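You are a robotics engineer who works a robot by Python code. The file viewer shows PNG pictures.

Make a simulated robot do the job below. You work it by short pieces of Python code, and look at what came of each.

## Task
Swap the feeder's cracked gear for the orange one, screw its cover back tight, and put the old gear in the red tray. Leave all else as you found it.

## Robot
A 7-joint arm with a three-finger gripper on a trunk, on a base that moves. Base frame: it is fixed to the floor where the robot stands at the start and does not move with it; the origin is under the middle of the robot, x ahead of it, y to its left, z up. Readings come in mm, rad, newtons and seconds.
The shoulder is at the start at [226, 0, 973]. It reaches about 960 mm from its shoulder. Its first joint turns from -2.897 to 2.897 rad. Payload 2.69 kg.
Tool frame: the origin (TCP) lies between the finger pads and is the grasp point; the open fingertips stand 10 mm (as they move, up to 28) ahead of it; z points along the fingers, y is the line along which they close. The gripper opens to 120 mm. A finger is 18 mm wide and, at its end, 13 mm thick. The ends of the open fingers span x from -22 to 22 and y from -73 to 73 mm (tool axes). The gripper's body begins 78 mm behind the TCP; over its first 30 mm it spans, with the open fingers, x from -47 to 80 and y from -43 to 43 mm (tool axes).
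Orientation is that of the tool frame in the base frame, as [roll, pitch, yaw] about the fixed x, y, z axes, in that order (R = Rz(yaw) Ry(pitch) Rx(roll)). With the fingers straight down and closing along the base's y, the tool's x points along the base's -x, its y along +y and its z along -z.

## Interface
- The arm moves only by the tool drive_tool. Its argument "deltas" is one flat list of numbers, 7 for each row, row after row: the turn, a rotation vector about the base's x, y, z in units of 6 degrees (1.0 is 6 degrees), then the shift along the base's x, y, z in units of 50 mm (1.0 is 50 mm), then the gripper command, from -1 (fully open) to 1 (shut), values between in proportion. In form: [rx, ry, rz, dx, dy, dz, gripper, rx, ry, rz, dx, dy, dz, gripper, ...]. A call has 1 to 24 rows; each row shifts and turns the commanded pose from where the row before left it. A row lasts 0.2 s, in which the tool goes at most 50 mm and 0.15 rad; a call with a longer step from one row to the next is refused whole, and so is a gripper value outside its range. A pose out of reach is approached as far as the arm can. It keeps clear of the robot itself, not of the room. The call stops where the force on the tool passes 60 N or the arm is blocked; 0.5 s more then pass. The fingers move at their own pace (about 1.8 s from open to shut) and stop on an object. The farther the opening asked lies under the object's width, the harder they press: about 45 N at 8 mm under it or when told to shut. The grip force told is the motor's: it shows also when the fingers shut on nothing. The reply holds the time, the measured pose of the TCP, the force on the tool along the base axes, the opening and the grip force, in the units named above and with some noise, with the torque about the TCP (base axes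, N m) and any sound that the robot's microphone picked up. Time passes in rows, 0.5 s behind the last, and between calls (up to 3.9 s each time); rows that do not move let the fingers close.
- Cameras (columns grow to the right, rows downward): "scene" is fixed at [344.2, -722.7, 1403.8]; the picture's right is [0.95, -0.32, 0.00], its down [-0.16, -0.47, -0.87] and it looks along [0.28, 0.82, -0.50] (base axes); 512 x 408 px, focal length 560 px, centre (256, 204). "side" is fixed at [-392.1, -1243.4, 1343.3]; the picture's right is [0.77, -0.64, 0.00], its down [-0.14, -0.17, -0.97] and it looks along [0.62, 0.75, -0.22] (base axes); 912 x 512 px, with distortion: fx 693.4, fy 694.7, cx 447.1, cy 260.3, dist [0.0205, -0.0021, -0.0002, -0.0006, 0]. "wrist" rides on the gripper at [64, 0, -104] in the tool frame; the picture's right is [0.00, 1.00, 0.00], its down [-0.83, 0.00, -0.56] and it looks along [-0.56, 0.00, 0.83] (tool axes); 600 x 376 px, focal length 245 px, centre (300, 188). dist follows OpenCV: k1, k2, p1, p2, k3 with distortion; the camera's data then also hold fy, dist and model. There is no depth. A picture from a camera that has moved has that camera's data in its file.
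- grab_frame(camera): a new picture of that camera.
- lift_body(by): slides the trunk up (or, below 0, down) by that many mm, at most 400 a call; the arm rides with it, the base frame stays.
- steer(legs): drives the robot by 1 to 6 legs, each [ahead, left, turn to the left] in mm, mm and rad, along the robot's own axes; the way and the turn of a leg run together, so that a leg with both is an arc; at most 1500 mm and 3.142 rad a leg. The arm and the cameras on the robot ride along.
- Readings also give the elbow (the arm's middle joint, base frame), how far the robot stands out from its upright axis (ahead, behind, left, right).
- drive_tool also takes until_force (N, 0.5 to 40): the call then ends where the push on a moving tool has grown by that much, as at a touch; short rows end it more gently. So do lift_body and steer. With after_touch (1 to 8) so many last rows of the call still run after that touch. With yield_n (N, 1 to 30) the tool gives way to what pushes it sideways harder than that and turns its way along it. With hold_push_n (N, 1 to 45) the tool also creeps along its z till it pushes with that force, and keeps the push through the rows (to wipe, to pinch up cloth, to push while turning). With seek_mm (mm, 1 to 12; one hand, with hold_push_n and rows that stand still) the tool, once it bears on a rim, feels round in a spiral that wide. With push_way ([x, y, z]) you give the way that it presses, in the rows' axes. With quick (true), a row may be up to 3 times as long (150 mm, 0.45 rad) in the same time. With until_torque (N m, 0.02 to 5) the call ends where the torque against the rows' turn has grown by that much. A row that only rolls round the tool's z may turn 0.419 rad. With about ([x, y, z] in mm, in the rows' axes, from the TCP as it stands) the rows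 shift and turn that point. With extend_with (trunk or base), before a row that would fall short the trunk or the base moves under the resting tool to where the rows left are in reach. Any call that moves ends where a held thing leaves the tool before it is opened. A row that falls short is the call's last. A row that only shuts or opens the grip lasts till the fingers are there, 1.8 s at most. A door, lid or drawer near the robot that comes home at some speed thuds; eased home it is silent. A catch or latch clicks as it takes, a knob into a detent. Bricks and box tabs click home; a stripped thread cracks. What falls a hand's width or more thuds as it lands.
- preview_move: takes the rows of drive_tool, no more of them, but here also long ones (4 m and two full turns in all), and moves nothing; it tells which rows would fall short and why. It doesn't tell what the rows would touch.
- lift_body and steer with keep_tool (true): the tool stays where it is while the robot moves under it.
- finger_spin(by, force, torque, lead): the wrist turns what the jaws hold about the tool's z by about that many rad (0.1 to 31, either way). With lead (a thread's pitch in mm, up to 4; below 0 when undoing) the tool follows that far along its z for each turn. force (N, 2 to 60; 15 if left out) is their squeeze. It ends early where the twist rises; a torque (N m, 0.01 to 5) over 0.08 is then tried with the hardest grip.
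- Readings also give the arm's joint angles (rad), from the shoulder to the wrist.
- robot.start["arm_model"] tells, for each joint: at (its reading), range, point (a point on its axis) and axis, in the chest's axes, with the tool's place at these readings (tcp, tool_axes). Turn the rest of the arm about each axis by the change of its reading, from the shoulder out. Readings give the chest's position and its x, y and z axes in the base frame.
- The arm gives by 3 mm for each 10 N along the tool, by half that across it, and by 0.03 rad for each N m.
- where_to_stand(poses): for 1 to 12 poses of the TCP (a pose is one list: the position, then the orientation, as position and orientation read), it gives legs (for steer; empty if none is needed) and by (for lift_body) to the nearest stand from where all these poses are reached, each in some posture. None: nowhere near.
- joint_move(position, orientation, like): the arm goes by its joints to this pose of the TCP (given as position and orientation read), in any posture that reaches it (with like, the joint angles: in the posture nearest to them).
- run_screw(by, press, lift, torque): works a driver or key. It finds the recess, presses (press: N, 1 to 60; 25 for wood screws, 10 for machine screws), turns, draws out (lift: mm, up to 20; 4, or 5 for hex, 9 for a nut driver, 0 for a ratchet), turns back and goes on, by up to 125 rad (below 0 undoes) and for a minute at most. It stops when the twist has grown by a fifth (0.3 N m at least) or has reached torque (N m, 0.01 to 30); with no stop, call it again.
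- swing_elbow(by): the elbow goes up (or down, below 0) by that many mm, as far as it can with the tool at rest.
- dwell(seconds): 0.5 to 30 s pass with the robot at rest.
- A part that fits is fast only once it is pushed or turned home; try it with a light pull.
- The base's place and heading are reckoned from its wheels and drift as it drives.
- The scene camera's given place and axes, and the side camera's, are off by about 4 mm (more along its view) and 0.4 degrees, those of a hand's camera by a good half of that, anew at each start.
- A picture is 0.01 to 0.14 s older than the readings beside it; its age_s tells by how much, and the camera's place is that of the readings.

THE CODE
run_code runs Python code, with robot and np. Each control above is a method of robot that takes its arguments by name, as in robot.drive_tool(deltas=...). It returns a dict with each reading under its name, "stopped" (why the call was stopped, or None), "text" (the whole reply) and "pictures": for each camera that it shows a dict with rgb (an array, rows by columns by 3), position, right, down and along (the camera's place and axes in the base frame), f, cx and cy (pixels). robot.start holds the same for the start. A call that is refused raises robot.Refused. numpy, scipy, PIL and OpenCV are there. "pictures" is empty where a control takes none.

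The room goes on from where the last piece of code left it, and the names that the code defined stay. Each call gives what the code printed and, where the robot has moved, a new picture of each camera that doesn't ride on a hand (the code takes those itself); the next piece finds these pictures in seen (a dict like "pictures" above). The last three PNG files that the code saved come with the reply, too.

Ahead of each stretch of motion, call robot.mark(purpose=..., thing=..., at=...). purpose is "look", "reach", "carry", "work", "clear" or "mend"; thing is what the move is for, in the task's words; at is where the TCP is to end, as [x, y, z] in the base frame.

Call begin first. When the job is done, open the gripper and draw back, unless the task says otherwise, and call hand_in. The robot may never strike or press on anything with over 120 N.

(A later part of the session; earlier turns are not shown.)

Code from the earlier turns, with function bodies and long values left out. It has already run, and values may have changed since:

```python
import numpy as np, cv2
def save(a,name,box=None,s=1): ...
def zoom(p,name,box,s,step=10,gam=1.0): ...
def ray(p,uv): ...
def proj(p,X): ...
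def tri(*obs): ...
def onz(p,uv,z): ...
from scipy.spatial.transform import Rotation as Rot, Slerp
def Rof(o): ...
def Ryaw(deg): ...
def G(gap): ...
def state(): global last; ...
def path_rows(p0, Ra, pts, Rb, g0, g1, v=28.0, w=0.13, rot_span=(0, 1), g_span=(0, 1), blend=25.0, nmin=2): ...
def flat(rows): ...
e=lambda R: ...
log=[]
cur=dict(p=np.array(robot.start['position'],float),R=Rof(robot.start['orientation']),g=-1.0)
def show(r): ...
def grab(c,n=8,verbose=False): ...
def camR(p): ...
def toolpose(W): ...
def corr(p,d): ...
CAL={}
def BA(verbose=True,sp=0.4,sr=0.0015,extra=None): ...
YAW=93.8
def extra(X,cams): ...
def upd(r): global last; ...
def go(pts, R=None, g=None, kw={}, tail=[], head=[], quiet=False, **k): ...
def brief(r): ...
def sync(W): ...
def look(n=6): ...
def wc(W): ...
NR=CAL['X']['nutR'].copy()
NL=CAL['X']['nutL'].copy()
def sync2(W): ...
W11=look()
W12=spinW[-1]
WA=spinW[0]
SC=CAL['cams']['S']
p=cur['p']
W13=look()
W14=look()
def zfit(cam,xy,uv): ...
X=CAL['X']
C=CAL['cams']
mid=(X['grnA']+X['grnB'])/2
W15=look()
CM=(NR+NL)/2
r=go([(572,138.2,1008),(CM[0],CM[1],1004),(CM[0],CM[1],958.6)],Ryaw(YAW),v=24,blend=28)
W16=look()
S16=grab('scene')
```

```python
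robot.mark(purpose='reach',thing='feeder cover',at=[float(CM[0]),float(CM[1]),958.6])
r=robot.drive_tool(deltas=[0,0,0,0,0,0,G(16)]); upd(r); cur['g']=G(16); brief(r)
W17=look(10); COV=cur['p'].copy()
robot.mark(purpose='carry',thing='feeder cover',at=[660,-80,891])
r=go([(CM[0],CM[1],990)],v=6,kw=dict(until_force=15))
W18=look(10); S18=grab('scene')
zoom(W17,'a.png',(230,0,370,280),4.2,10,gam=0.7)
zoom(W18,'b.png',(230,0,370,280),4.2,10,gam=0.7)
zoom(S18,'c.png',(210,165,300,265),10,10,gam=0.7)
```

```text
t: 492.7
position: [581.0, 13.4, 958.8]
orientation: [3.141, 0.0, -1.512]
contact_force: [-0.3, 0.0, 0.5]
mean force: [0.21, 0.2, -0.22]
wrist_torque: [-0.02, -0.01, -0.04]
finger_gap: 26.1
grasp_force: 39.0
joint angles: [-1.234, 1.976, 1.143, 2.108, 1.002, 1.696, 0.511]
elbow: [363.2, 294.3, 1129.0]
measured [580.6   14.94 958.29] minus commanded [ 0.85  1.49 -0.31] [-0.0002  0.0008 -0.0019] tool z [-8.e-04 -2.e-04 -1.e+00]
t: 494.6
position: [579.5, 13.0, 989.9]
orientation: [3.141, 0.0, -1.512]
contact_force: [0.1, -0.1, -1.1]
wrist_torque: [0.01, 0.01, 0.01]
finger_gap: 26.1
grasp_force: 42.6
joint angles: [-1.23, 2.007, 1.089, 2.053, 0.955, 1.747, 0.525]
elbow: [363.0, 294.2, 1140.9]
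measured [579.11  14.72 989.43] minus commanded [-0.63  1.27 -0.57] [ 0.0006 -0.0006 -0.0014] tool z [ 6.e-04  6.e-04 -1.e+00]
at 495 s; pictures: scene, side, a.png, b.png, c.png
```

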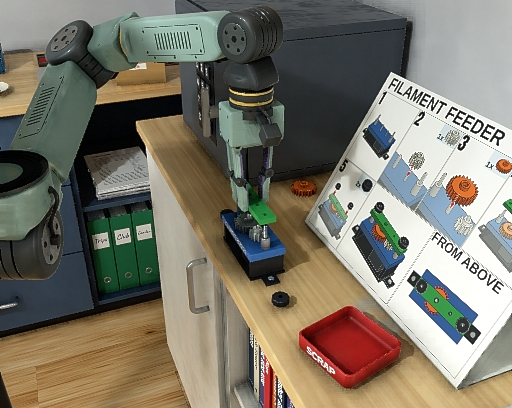

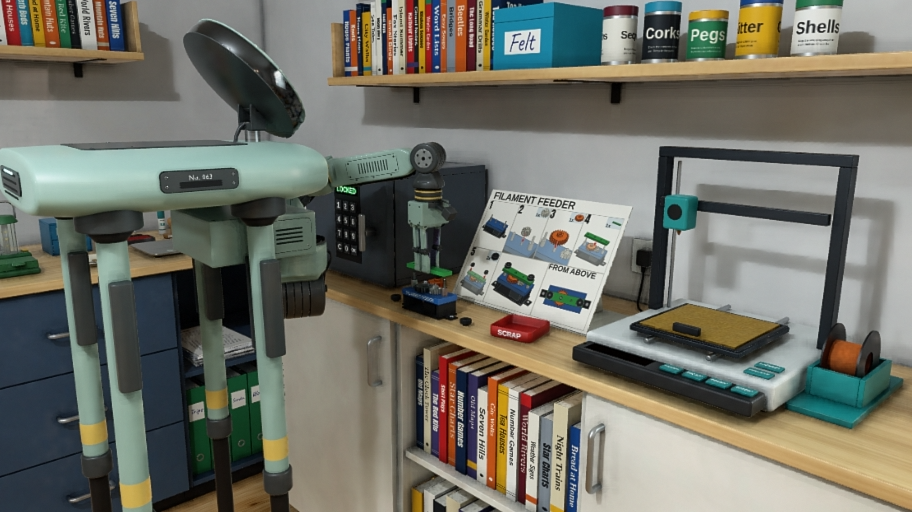

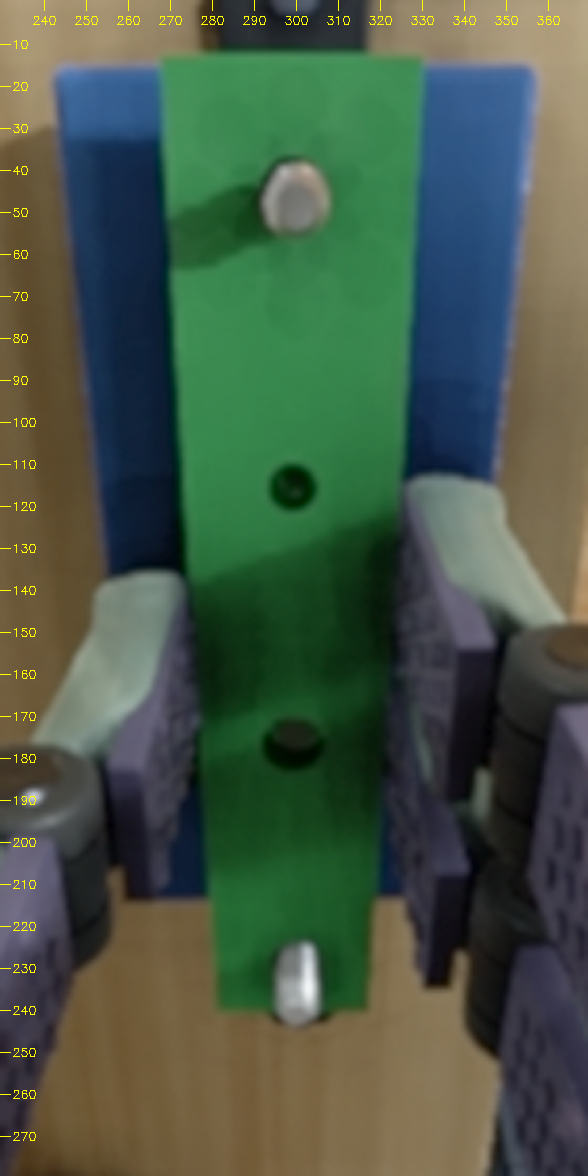

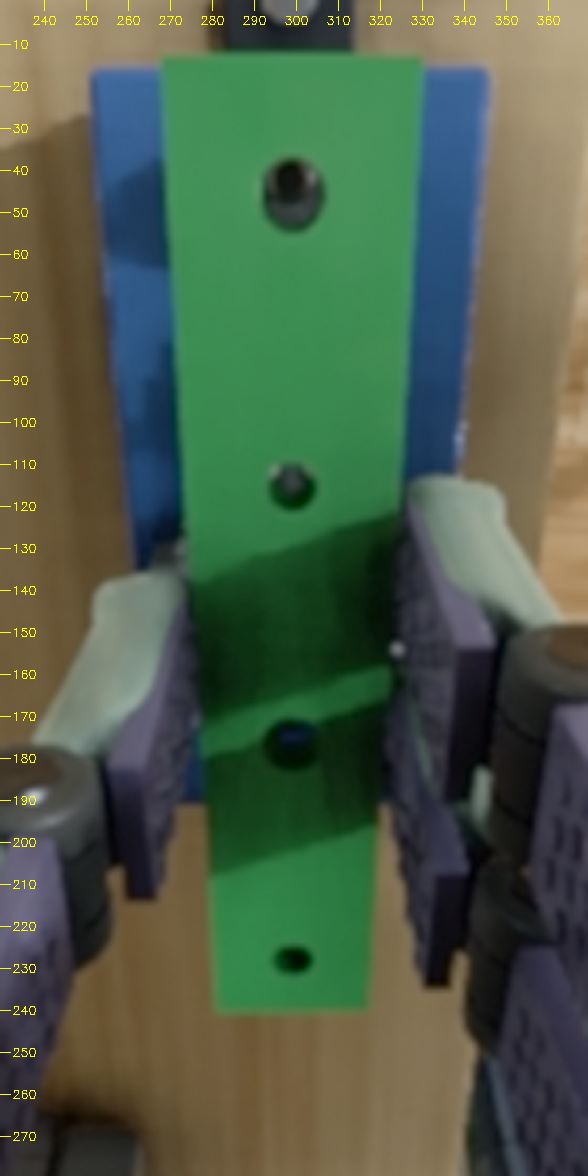

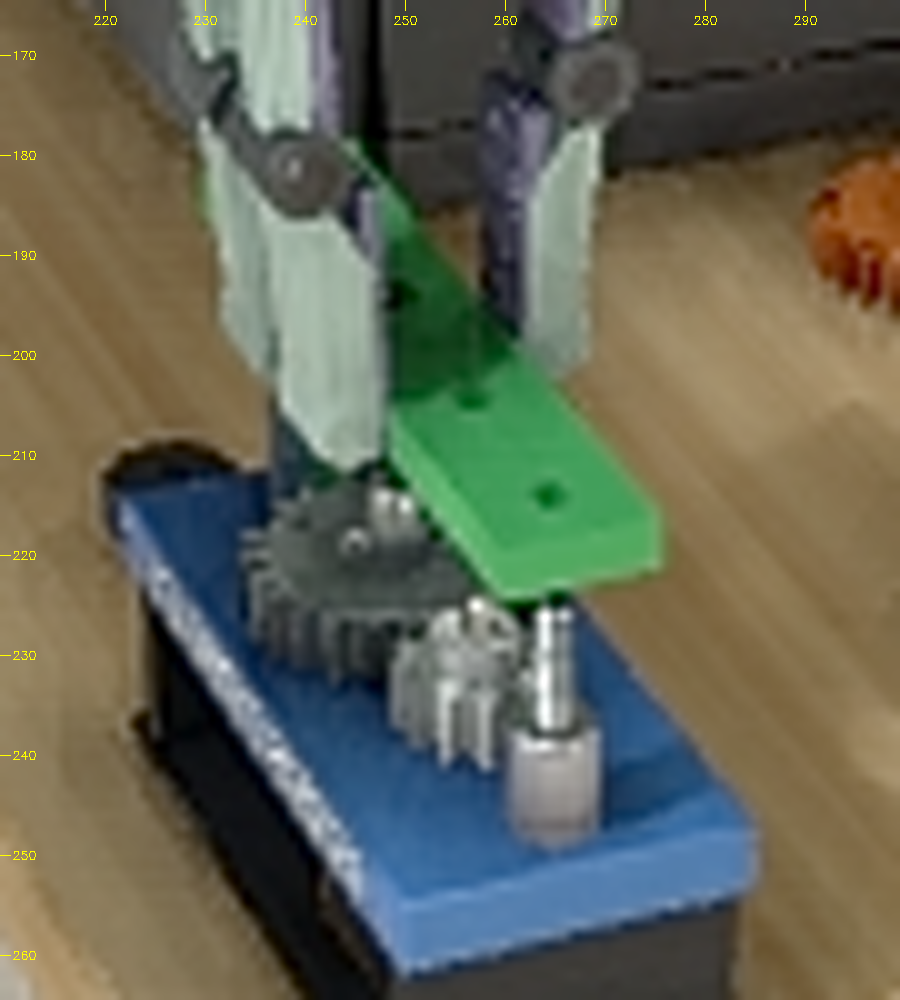

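```python
r=go([(CM[0],CM[1],1000),(662,-82,990),(662,-82,899)],Ryaw(YAW),v=24,blend=30)
W19=look()
r=go([(662,-82,884)],v=4,kw=dict(until_force=3))
W20=look(); S20=grab('scene')
zoom(W20,'a.png',(0,0,600,376),2,50)
zoom(S20,'b.png',(210,175,300,265),11,10,gam=0.7)
```

```text
t: 497.4
position: [659.6, -83.7, 897.5]
orientation: [3.139, 0.0, -1.512]
contact_force: [0.6, 0.7, -0.4]
wrist_torque: [0.02, 0.02, 0.02]
finger_gap: 26.1
grasp_force: 42.7
joint angles: [-0.843, 1.939, 1.398, 1.92, 1.166, 1.599, 0.396]
elbow: [472.1, 226.5, 1109.4]
measured [661.46 -81.63 898.24] minus commanded [-0.54  0.37 -0.76] [-0.0009 -0.0013 -0.0026] tool z [ 1.3e-03 -9.0e-04 -1.0e+00]
t: 498.8
position: [661.4, -82.1, 888.0]
orientation: [3.141, 0.0, -1.512]
contact_force: [0.7, 0.2, 1.1]
wrist_torque: [-0.07, -0.03, 0.01]
finger_gap: 26.1
grasp_force: 42.3
joint angles: [-0.841, 1.929, 1.414, 1.927, 1.182, 1.587, 0.394]
elbow: [473.0, 228.1, 1103.8]
stopped in row 5: the force on the tool changed by as much as was asked; the commanded pose now lies on the row's line, as far along as the tool got
measured [662.36 -80.85 889.06] minus commanded [0.96 1.25 1.06] [0.0009 0.0001 0.0065] tool z [-7.e-04  8.e-04 -1.e+00]
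at 499 s; pictures: scene, side, a.png, b.png
```

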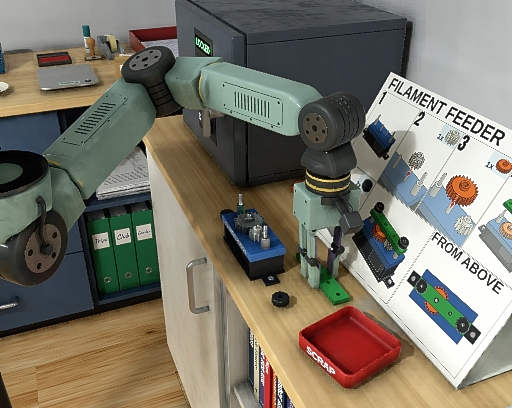

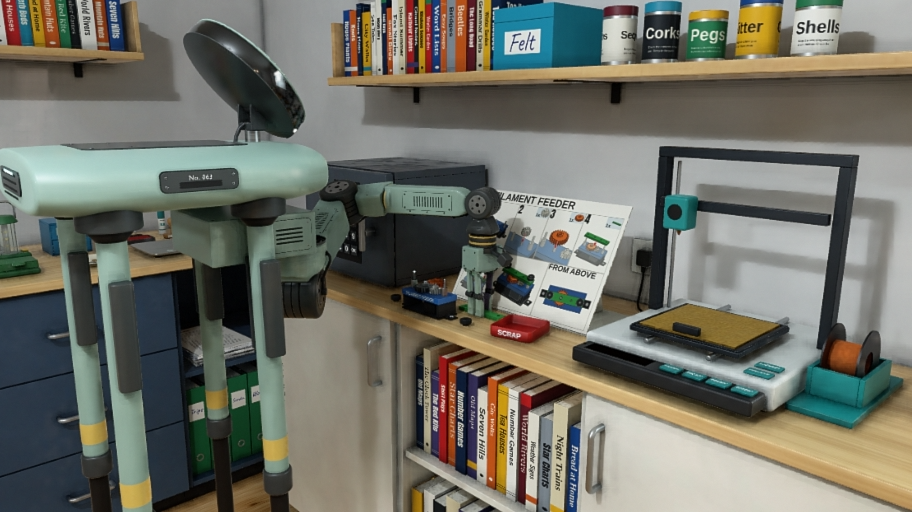

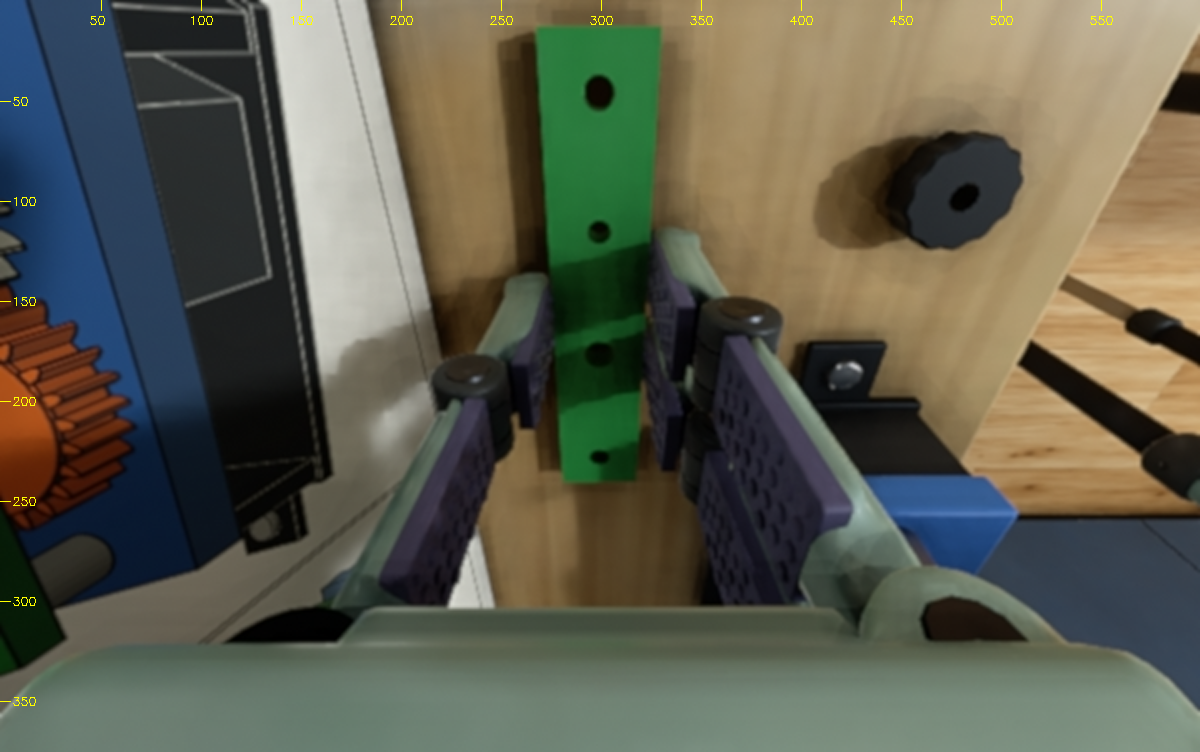

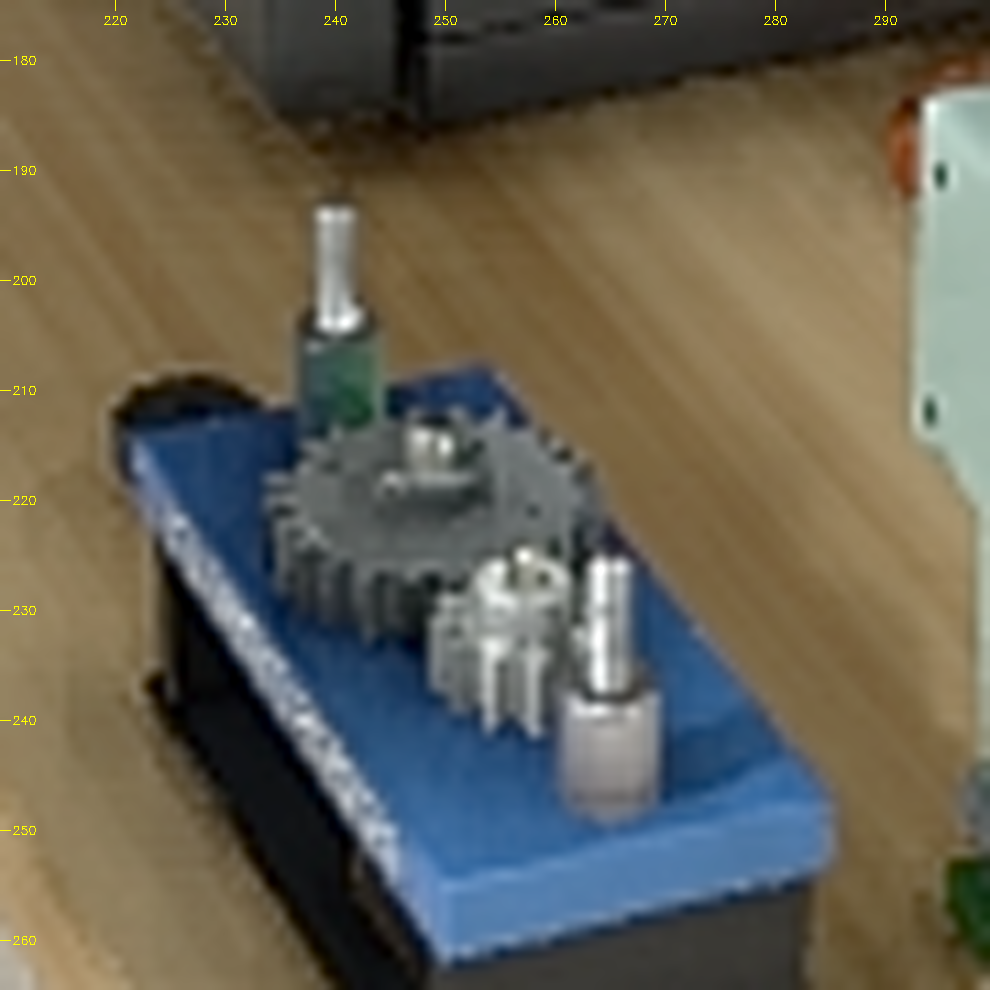

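```python
cur['p']=np.array([662.0,-82,888.8]); cur['R']=Ryaw(YAW)
COVT=cur['p'].copy()
robot.mark(purpose='clear',thing='feeder cover',at=[662,-82,1000])
r=robot.drive_tool(deltas=[0,0,0,0,0,0,G(40)]); upd(r); cur['g']=G(40); print(r['t'],r['finger_gap'])
W21=look()
GS=CAL['X']['hole1'].copy(); PS=CAL['X']['hole2'].copy()
robot.mark(purpose='reach',thing='cracked gear',at=[float(GS[0]),float(GS[1]),940])
r=go([(662,-82,1005),(GS[0],GS[1],1003),(GS[0],GS[1],940.5)],Ryaw(YAW),G(68),v=24,blend=32,g_span=(0.2,0.6))
W22=look(10); S22=grab('scene')
zoom(W22,'a.png',(220,20,380,240),5.5,10,gam=0.6)
zoom(S22,'b.png',(210,175,300,265),10,10,gam=0.7)
zoom(W21,'c.png',(230,0,370,280),3,10,gam=0.7)
```

```text
499.6 40.1
measured [662.32 -80.86 889.05] minus commanded [0.32 1.14 0.25] [ 0.0008  0.001  -0.001 ] tool z [-1.e-03  8.e-04 -1.e+00]
t: 503.2
position: [578.4, 26.9, 940.3]
orientation: [3.141, -0.003, -1.505]
contact_force: [0.3, 0.0, -0.9]
wrist_torque: [0.0, 0.03, 0.02]
finger_gap: 68.1
grasp_force: 0.0
joint angles: [-1.229, 1.859, 1.129, 2.14, 1.082, 1.761, 0.478]
elbow: [370.9, 309.0, 1089.3]
measured [578.3   26.23 940.25] minus commanded [-0.72 -0.22 -0.25] [-0.004  -0.0004  0.0047] tool z [ 4.e-04 -4.e-03 -1.e+00]
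at 503 s; pictures: scene, side, a.png, b.png, c.png
```

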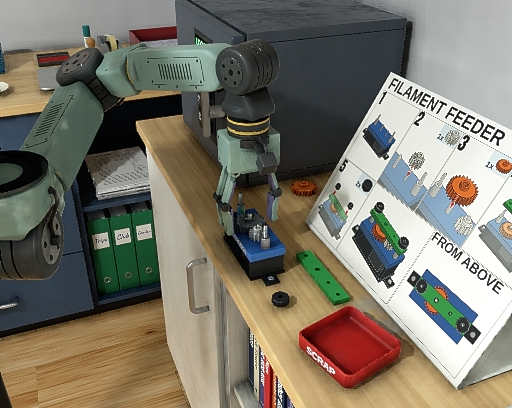

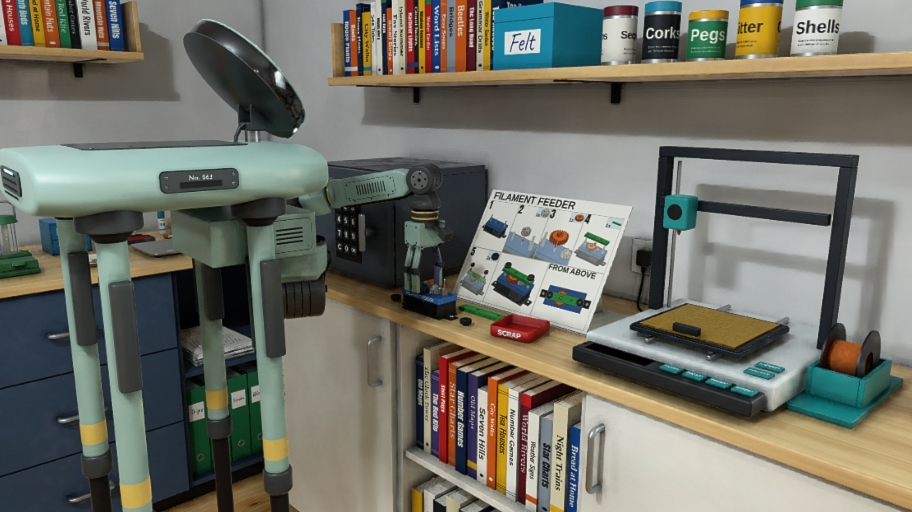

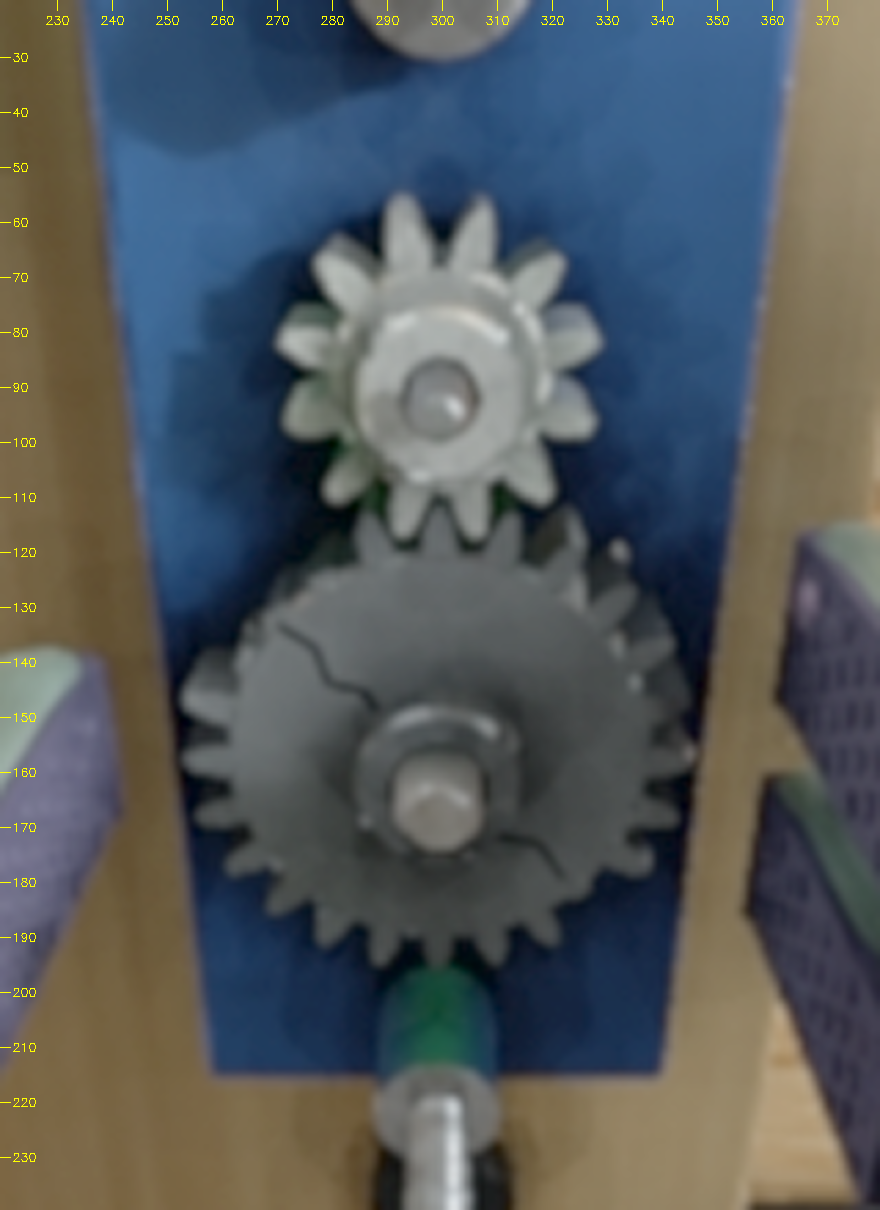

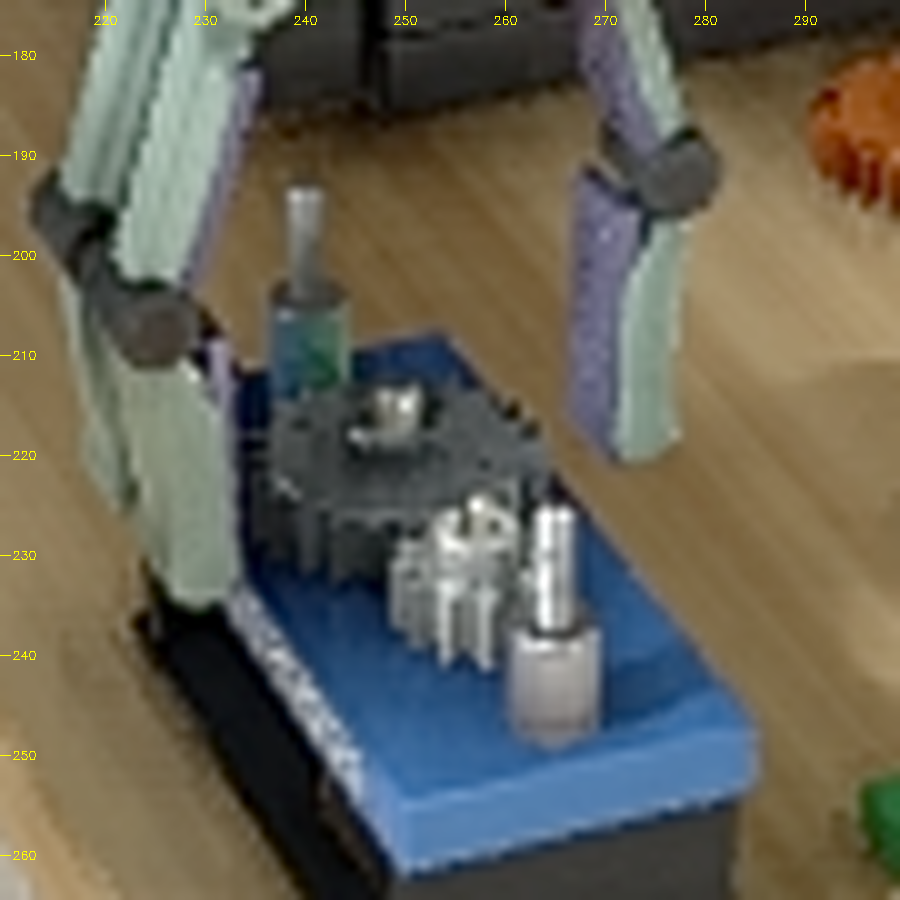

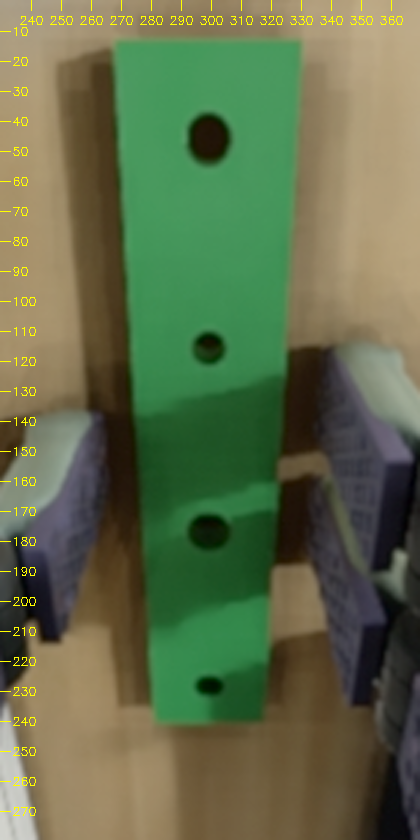

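```python
r=robot.drive_tool(deltas=[0,0,0,0,0,0,G(45.5)]); upd(r); cur['g']=G(45.5); brief(r)
W23=look(10)
robot.mark(purpose='carry',thing='cracked gear',at=[636,-240,893])
r=go([(GS[0],GS[1],973)],v=6,kw=dict(until_force=12))
W24=look(10); S24=grab('scene')
zoom(W23,'a.png',(230,0,370,240),5,10,gam=0.7)
zoom(W24,'b.png',(230,0,370,240),5,10,gam=0.7)
zoom(S24,'c.png',(210,165,300,265),10,10,gam=0.7)
for uv in [(299,335),(349,306),(401,343),(348,379)]: print('tray',onz(SC,uv,883))
```

```text
t: 504.2
position: [578.4, 26.8, 940.4]
orientation: [3.141, -0.003, -1.505]
contact_force: [-1.3, -0.2, 0.0]
mean force: [-0.09, 0.04, 0.04]
wrist_torque: [-0.01, 0.02, 0.02]
finger_gap: 50.7
grasp_force: 20.9
joint angles: [-1.229, 1.859, 1.129, 2.14, 1.08, 1.761, 0.478]
elbow: [370.9, 309.0, 1089.3]
measured [578.29  26.13 940.35] minus commanded [-0.73 -0.32 -0.15] [-0.004  -0.0003  0.0047] tool z [ 3.e-04 -4.e-03 -1.e+00]
t: 506.1
position: [579.9, 27.6, 973.3]
orientation: [3.141, -0.003, -1.505]
contact_force: [0.4, 1.0, 0.6]
wrist_torque: [-0.05, -0.01, 0.0]
finger_gap: 50.7
grasp_force: 21.1
joint angles: [-1.218, 1.899, 1.072, 2.077, 1.026, 1.81, 0.494]
elbow: [372.2, 305.5, 1106.0]
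measured [579.63  26.39 974.73] minus commanded [ 0.61 -0.06  1.73] [-0.0043  0.      0.0051] tool z [-0.     -0.0043 -1.    ]
tray [ 572.4 -212.   883. ]
tray [ 661.5 -180.2  883. ]
tray [ 692.7 -267.7  883. ]
tray [ 600.1 -300.9  883. ]
at 506 s; pictures: scene, side, a.png, b.png, c.png
```

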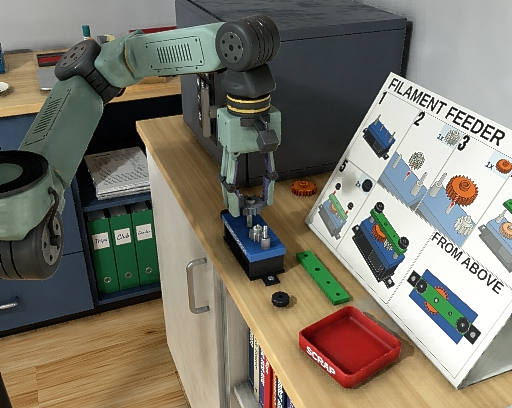

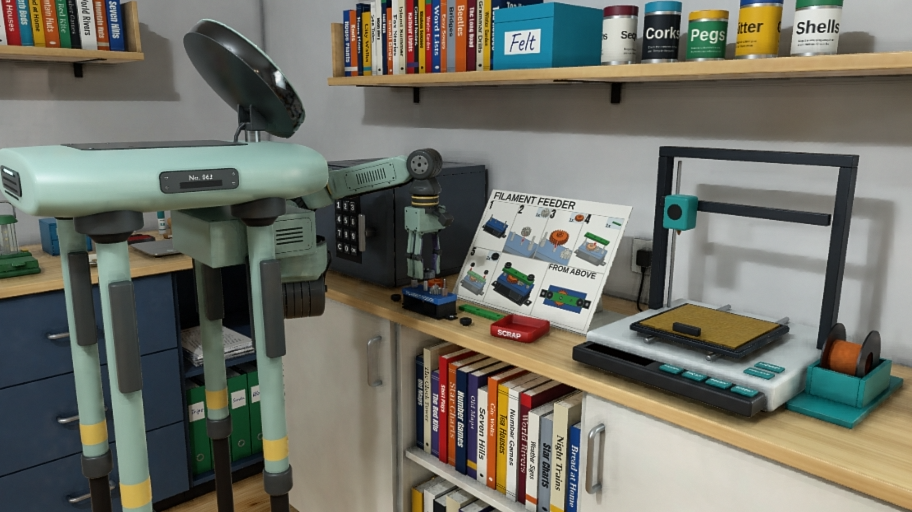

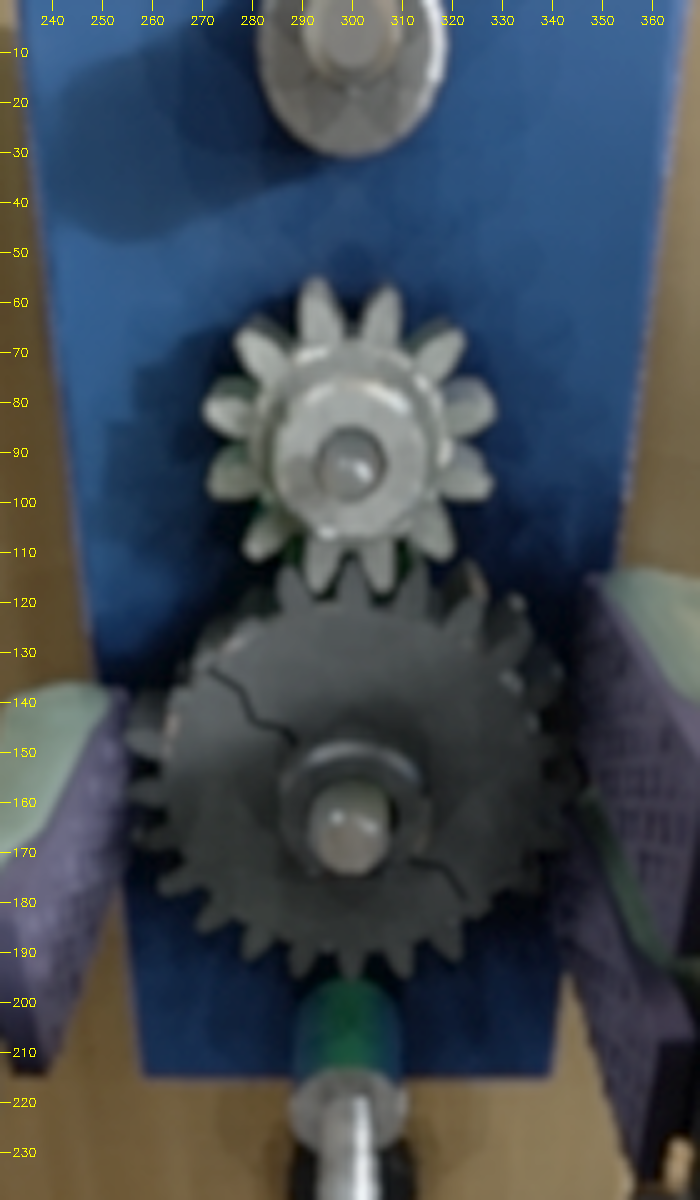

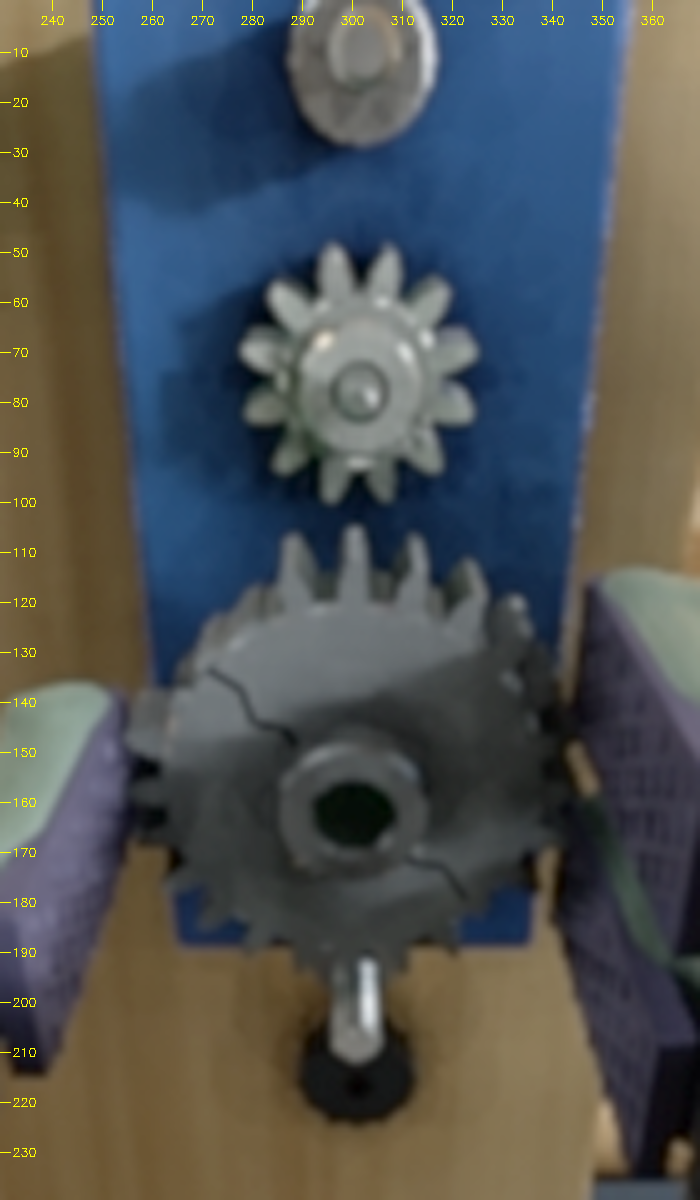

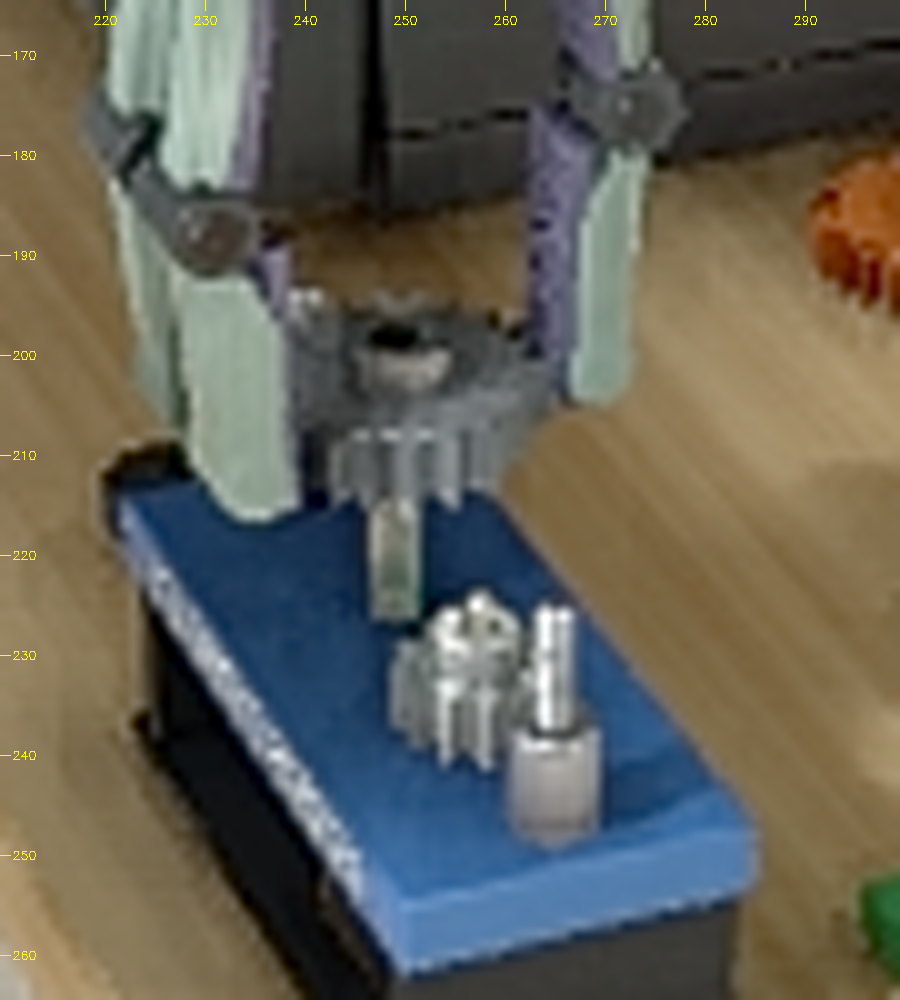

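```python
r=go([(GS[0],GS[1],1002),(631.5,-240,985),(631.5,-240,928)],Ryaw(109.5),v=28,blend=24,rot_span=(0.15,0.8))
W25=look()
zoom(W25,'a.png',(150,20,450,280),4,20,gam=0.8)
c=wc(W25); im=W25['rgb']
```

```text
t: 509.7
position: [631.2, -242.8, 927.7]
orientation: [-3.14, -0.001, -1.233]
contact_force: [0.3, -0.3, -1.3]
wrist_torque: [-0.04, -0.02, 0.04]
finger_gap: 50.7
grasp_force: 21.1
joint angles: [-0.426, 1.944, 1.372, 1.78, 1.164, 1.674, -0.18]
elbow: [542.2, 104.3, 1112.8]
measured [ 631.36 -240.43  928.23] minus commanded [-0.14 -0.43  0.23] [-0.0021 -0.0021  0.0016] tool z [ 0.0021 -0.0021 -1.    ]
at 510 s; pictures: scene, side, a.png
```

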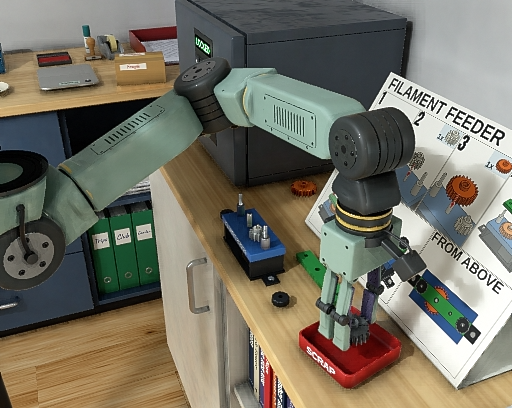

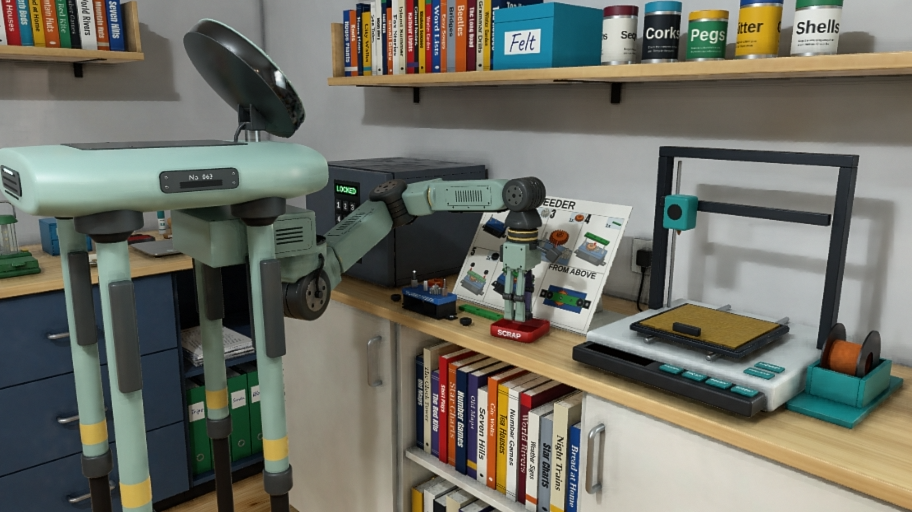

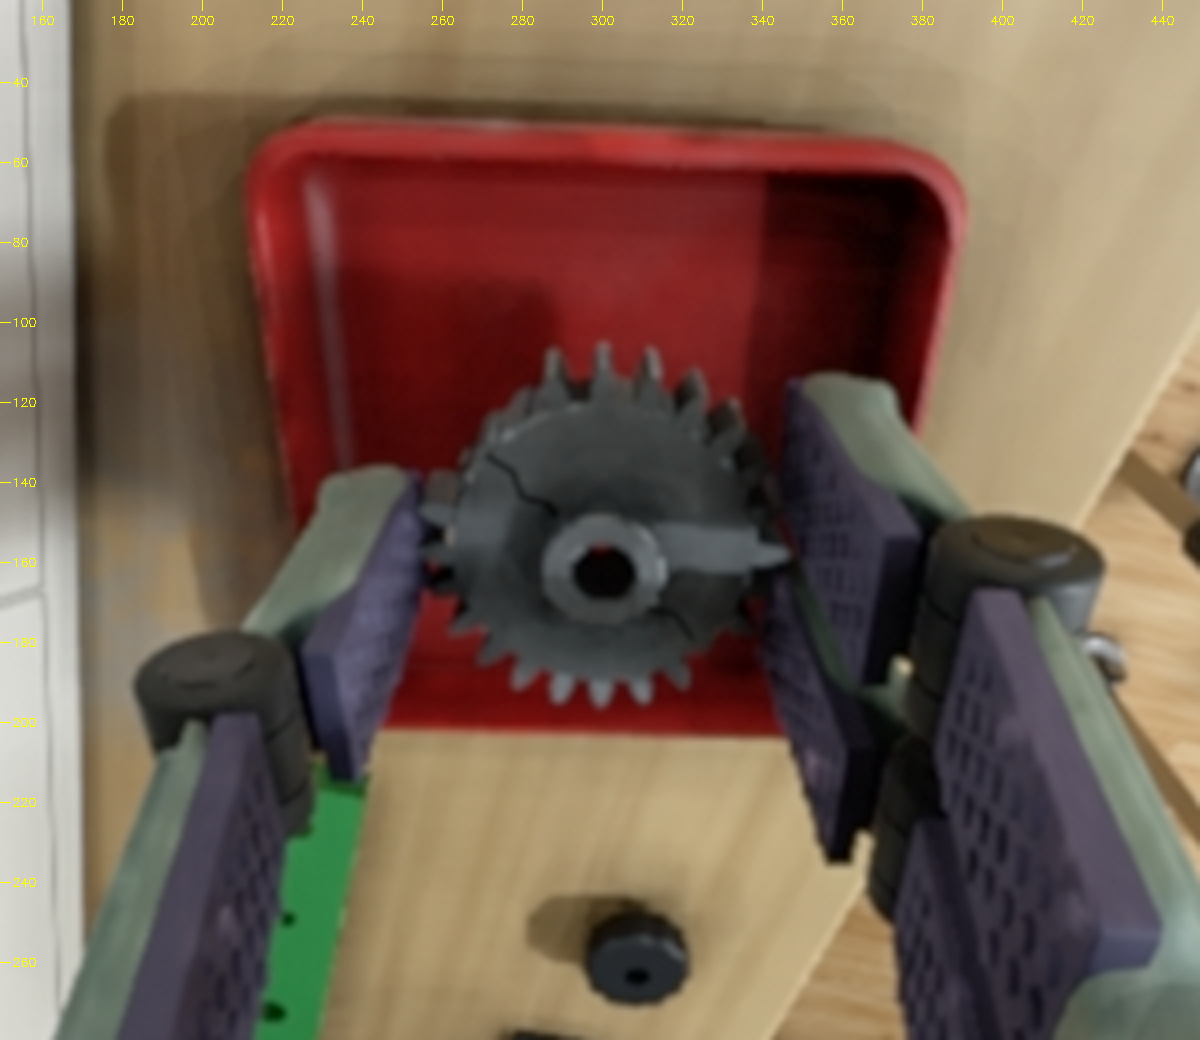

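```python
r=go([(631.5,-240,885)],v=7,kw=dict(until_force=3))
W26=look()
zoom(W26,'a.png',(150,20,450,280),4,20,gam=0.8)
AM=robot.start['arm_model']
def fk(q,chest):
    P=[np.array(x,float) for x in AM['point']]+[np.array(AM['tcp'],float)]; A=[np.array(a,float) for a in AM['axis']]; T=np.array(AM['tool_axes'],float).T
    for i in range(7):
        Rr=Rot.from_rotvec(A[i]/np.linalg.norm(A[i])*(q[i]-AM['at'][i]))
        for j in range(i+1,8): P[j]=P[i]+Rr.apply(P[j]-P[i])
        for j in range(i+1,7): A[j]=Rr.apply(A[j])
        T=Rr.as_matrix()@T
    return np.array(P)+chest,np.array(A),T
for L in log[-8:]:
    P,A,T=fk(L['joint angles'],L['chest position']); print(L['position'],P[7].round(1),'elbow',L['elbow'],P[3].round(0),'wrist',P[5].round(0),L['chest position'])
```

```text
t: 512.0
position: [631.1, -240.8, 894.9]
orientation: [-3.14, -0.002, -1.231]
contact_force: [-0.1, 0.7, 1.2]
wrist_torque: [-0.02, 0.02, -0.01]
finger_gap: 50.7
grasp_force: 21.4
joint angles: [-0.433, 1.906, 1.419, 1.827, 1.21, 1.623, -0.197]
elbow: [546.0, 108.4, 1093.9]
stopped in row 8: the force on the tool changed by as much as was asked; the commanded pose now lies on the row's line, as far along as the tool got
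measured [ 630.35 -238.81  895.16] minus commanded [-0.75  1.99  0.26] [-0.0007  0.0015  0.0014] tool z [ 6.0e-04 -2.1e-03 -1.0e+00]
[659.6, -83.7, 897.5] [661.  -82.7 896.8] elbow [472.1, 226.5, 1109.4] [ 474.  226. 1108.] wrist [ 661.  -83. 1132.] [125.9, -0.3, 973.2]
[661.4, -82.1, 888.0] [662.  -82.5 887.9] elbow [473.0, 228.1, 1103.8] [ 475.  226. 1105.] wrist [ 662.  -83. 1123.] [125.7, -0.3, 973.2]
[661.4, -82.1, 888.0] [662.1 -82.5 887.9] elbow [473.0, 228.1, 1103.8] [ 475.  226. 1105.] wrist [ 662.  -83. 1123.] [125.8, -0.3, 973.2]
[578.4, 26.9, 940.3] [578.9  26.5 939.9] elbow [370.9, 309.0, 1089.3] [ 370.  310. 1090.] wrist [ 579.   27. 1175.] [125.8, -0.3, 973.1]
[578.4, 26.8, 940.4] [578.5  26.2 939.9] elbow [370.9, 309.0, 1089.3] [ 370.  310. 1090.] wrist [ 579.   27. 1175.] [125.8, -0.3, 973.1]
[579.9, 27.6, 973.3] [579.6  26.4 973.7] elbow [372.2, 305.5, 1106.0] [ 371.  304. 1105.] wrist [ 580.   27. 1209.] [125.8, -0.3, 973.1]
[631.2, -242.8, 927.7] [ 631.4 -241.7  927.4] elbow [542.2, 104.3, 1112.8] [ 543.  106. 1111.] wrist [ 631. -241. 1163.] [125.9, -0.3, 973.6]
[631.1, -240.8, 894.9] [ 630.9 -241.1  893.8] elbow [546.0, 108.4, 1093.9] [ 547.  110. 1097.] wrist [ 630. -241. 1129.] [125.7, -0.2, 973.5]
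at 512 s; pictures: scene, side, a.png
```

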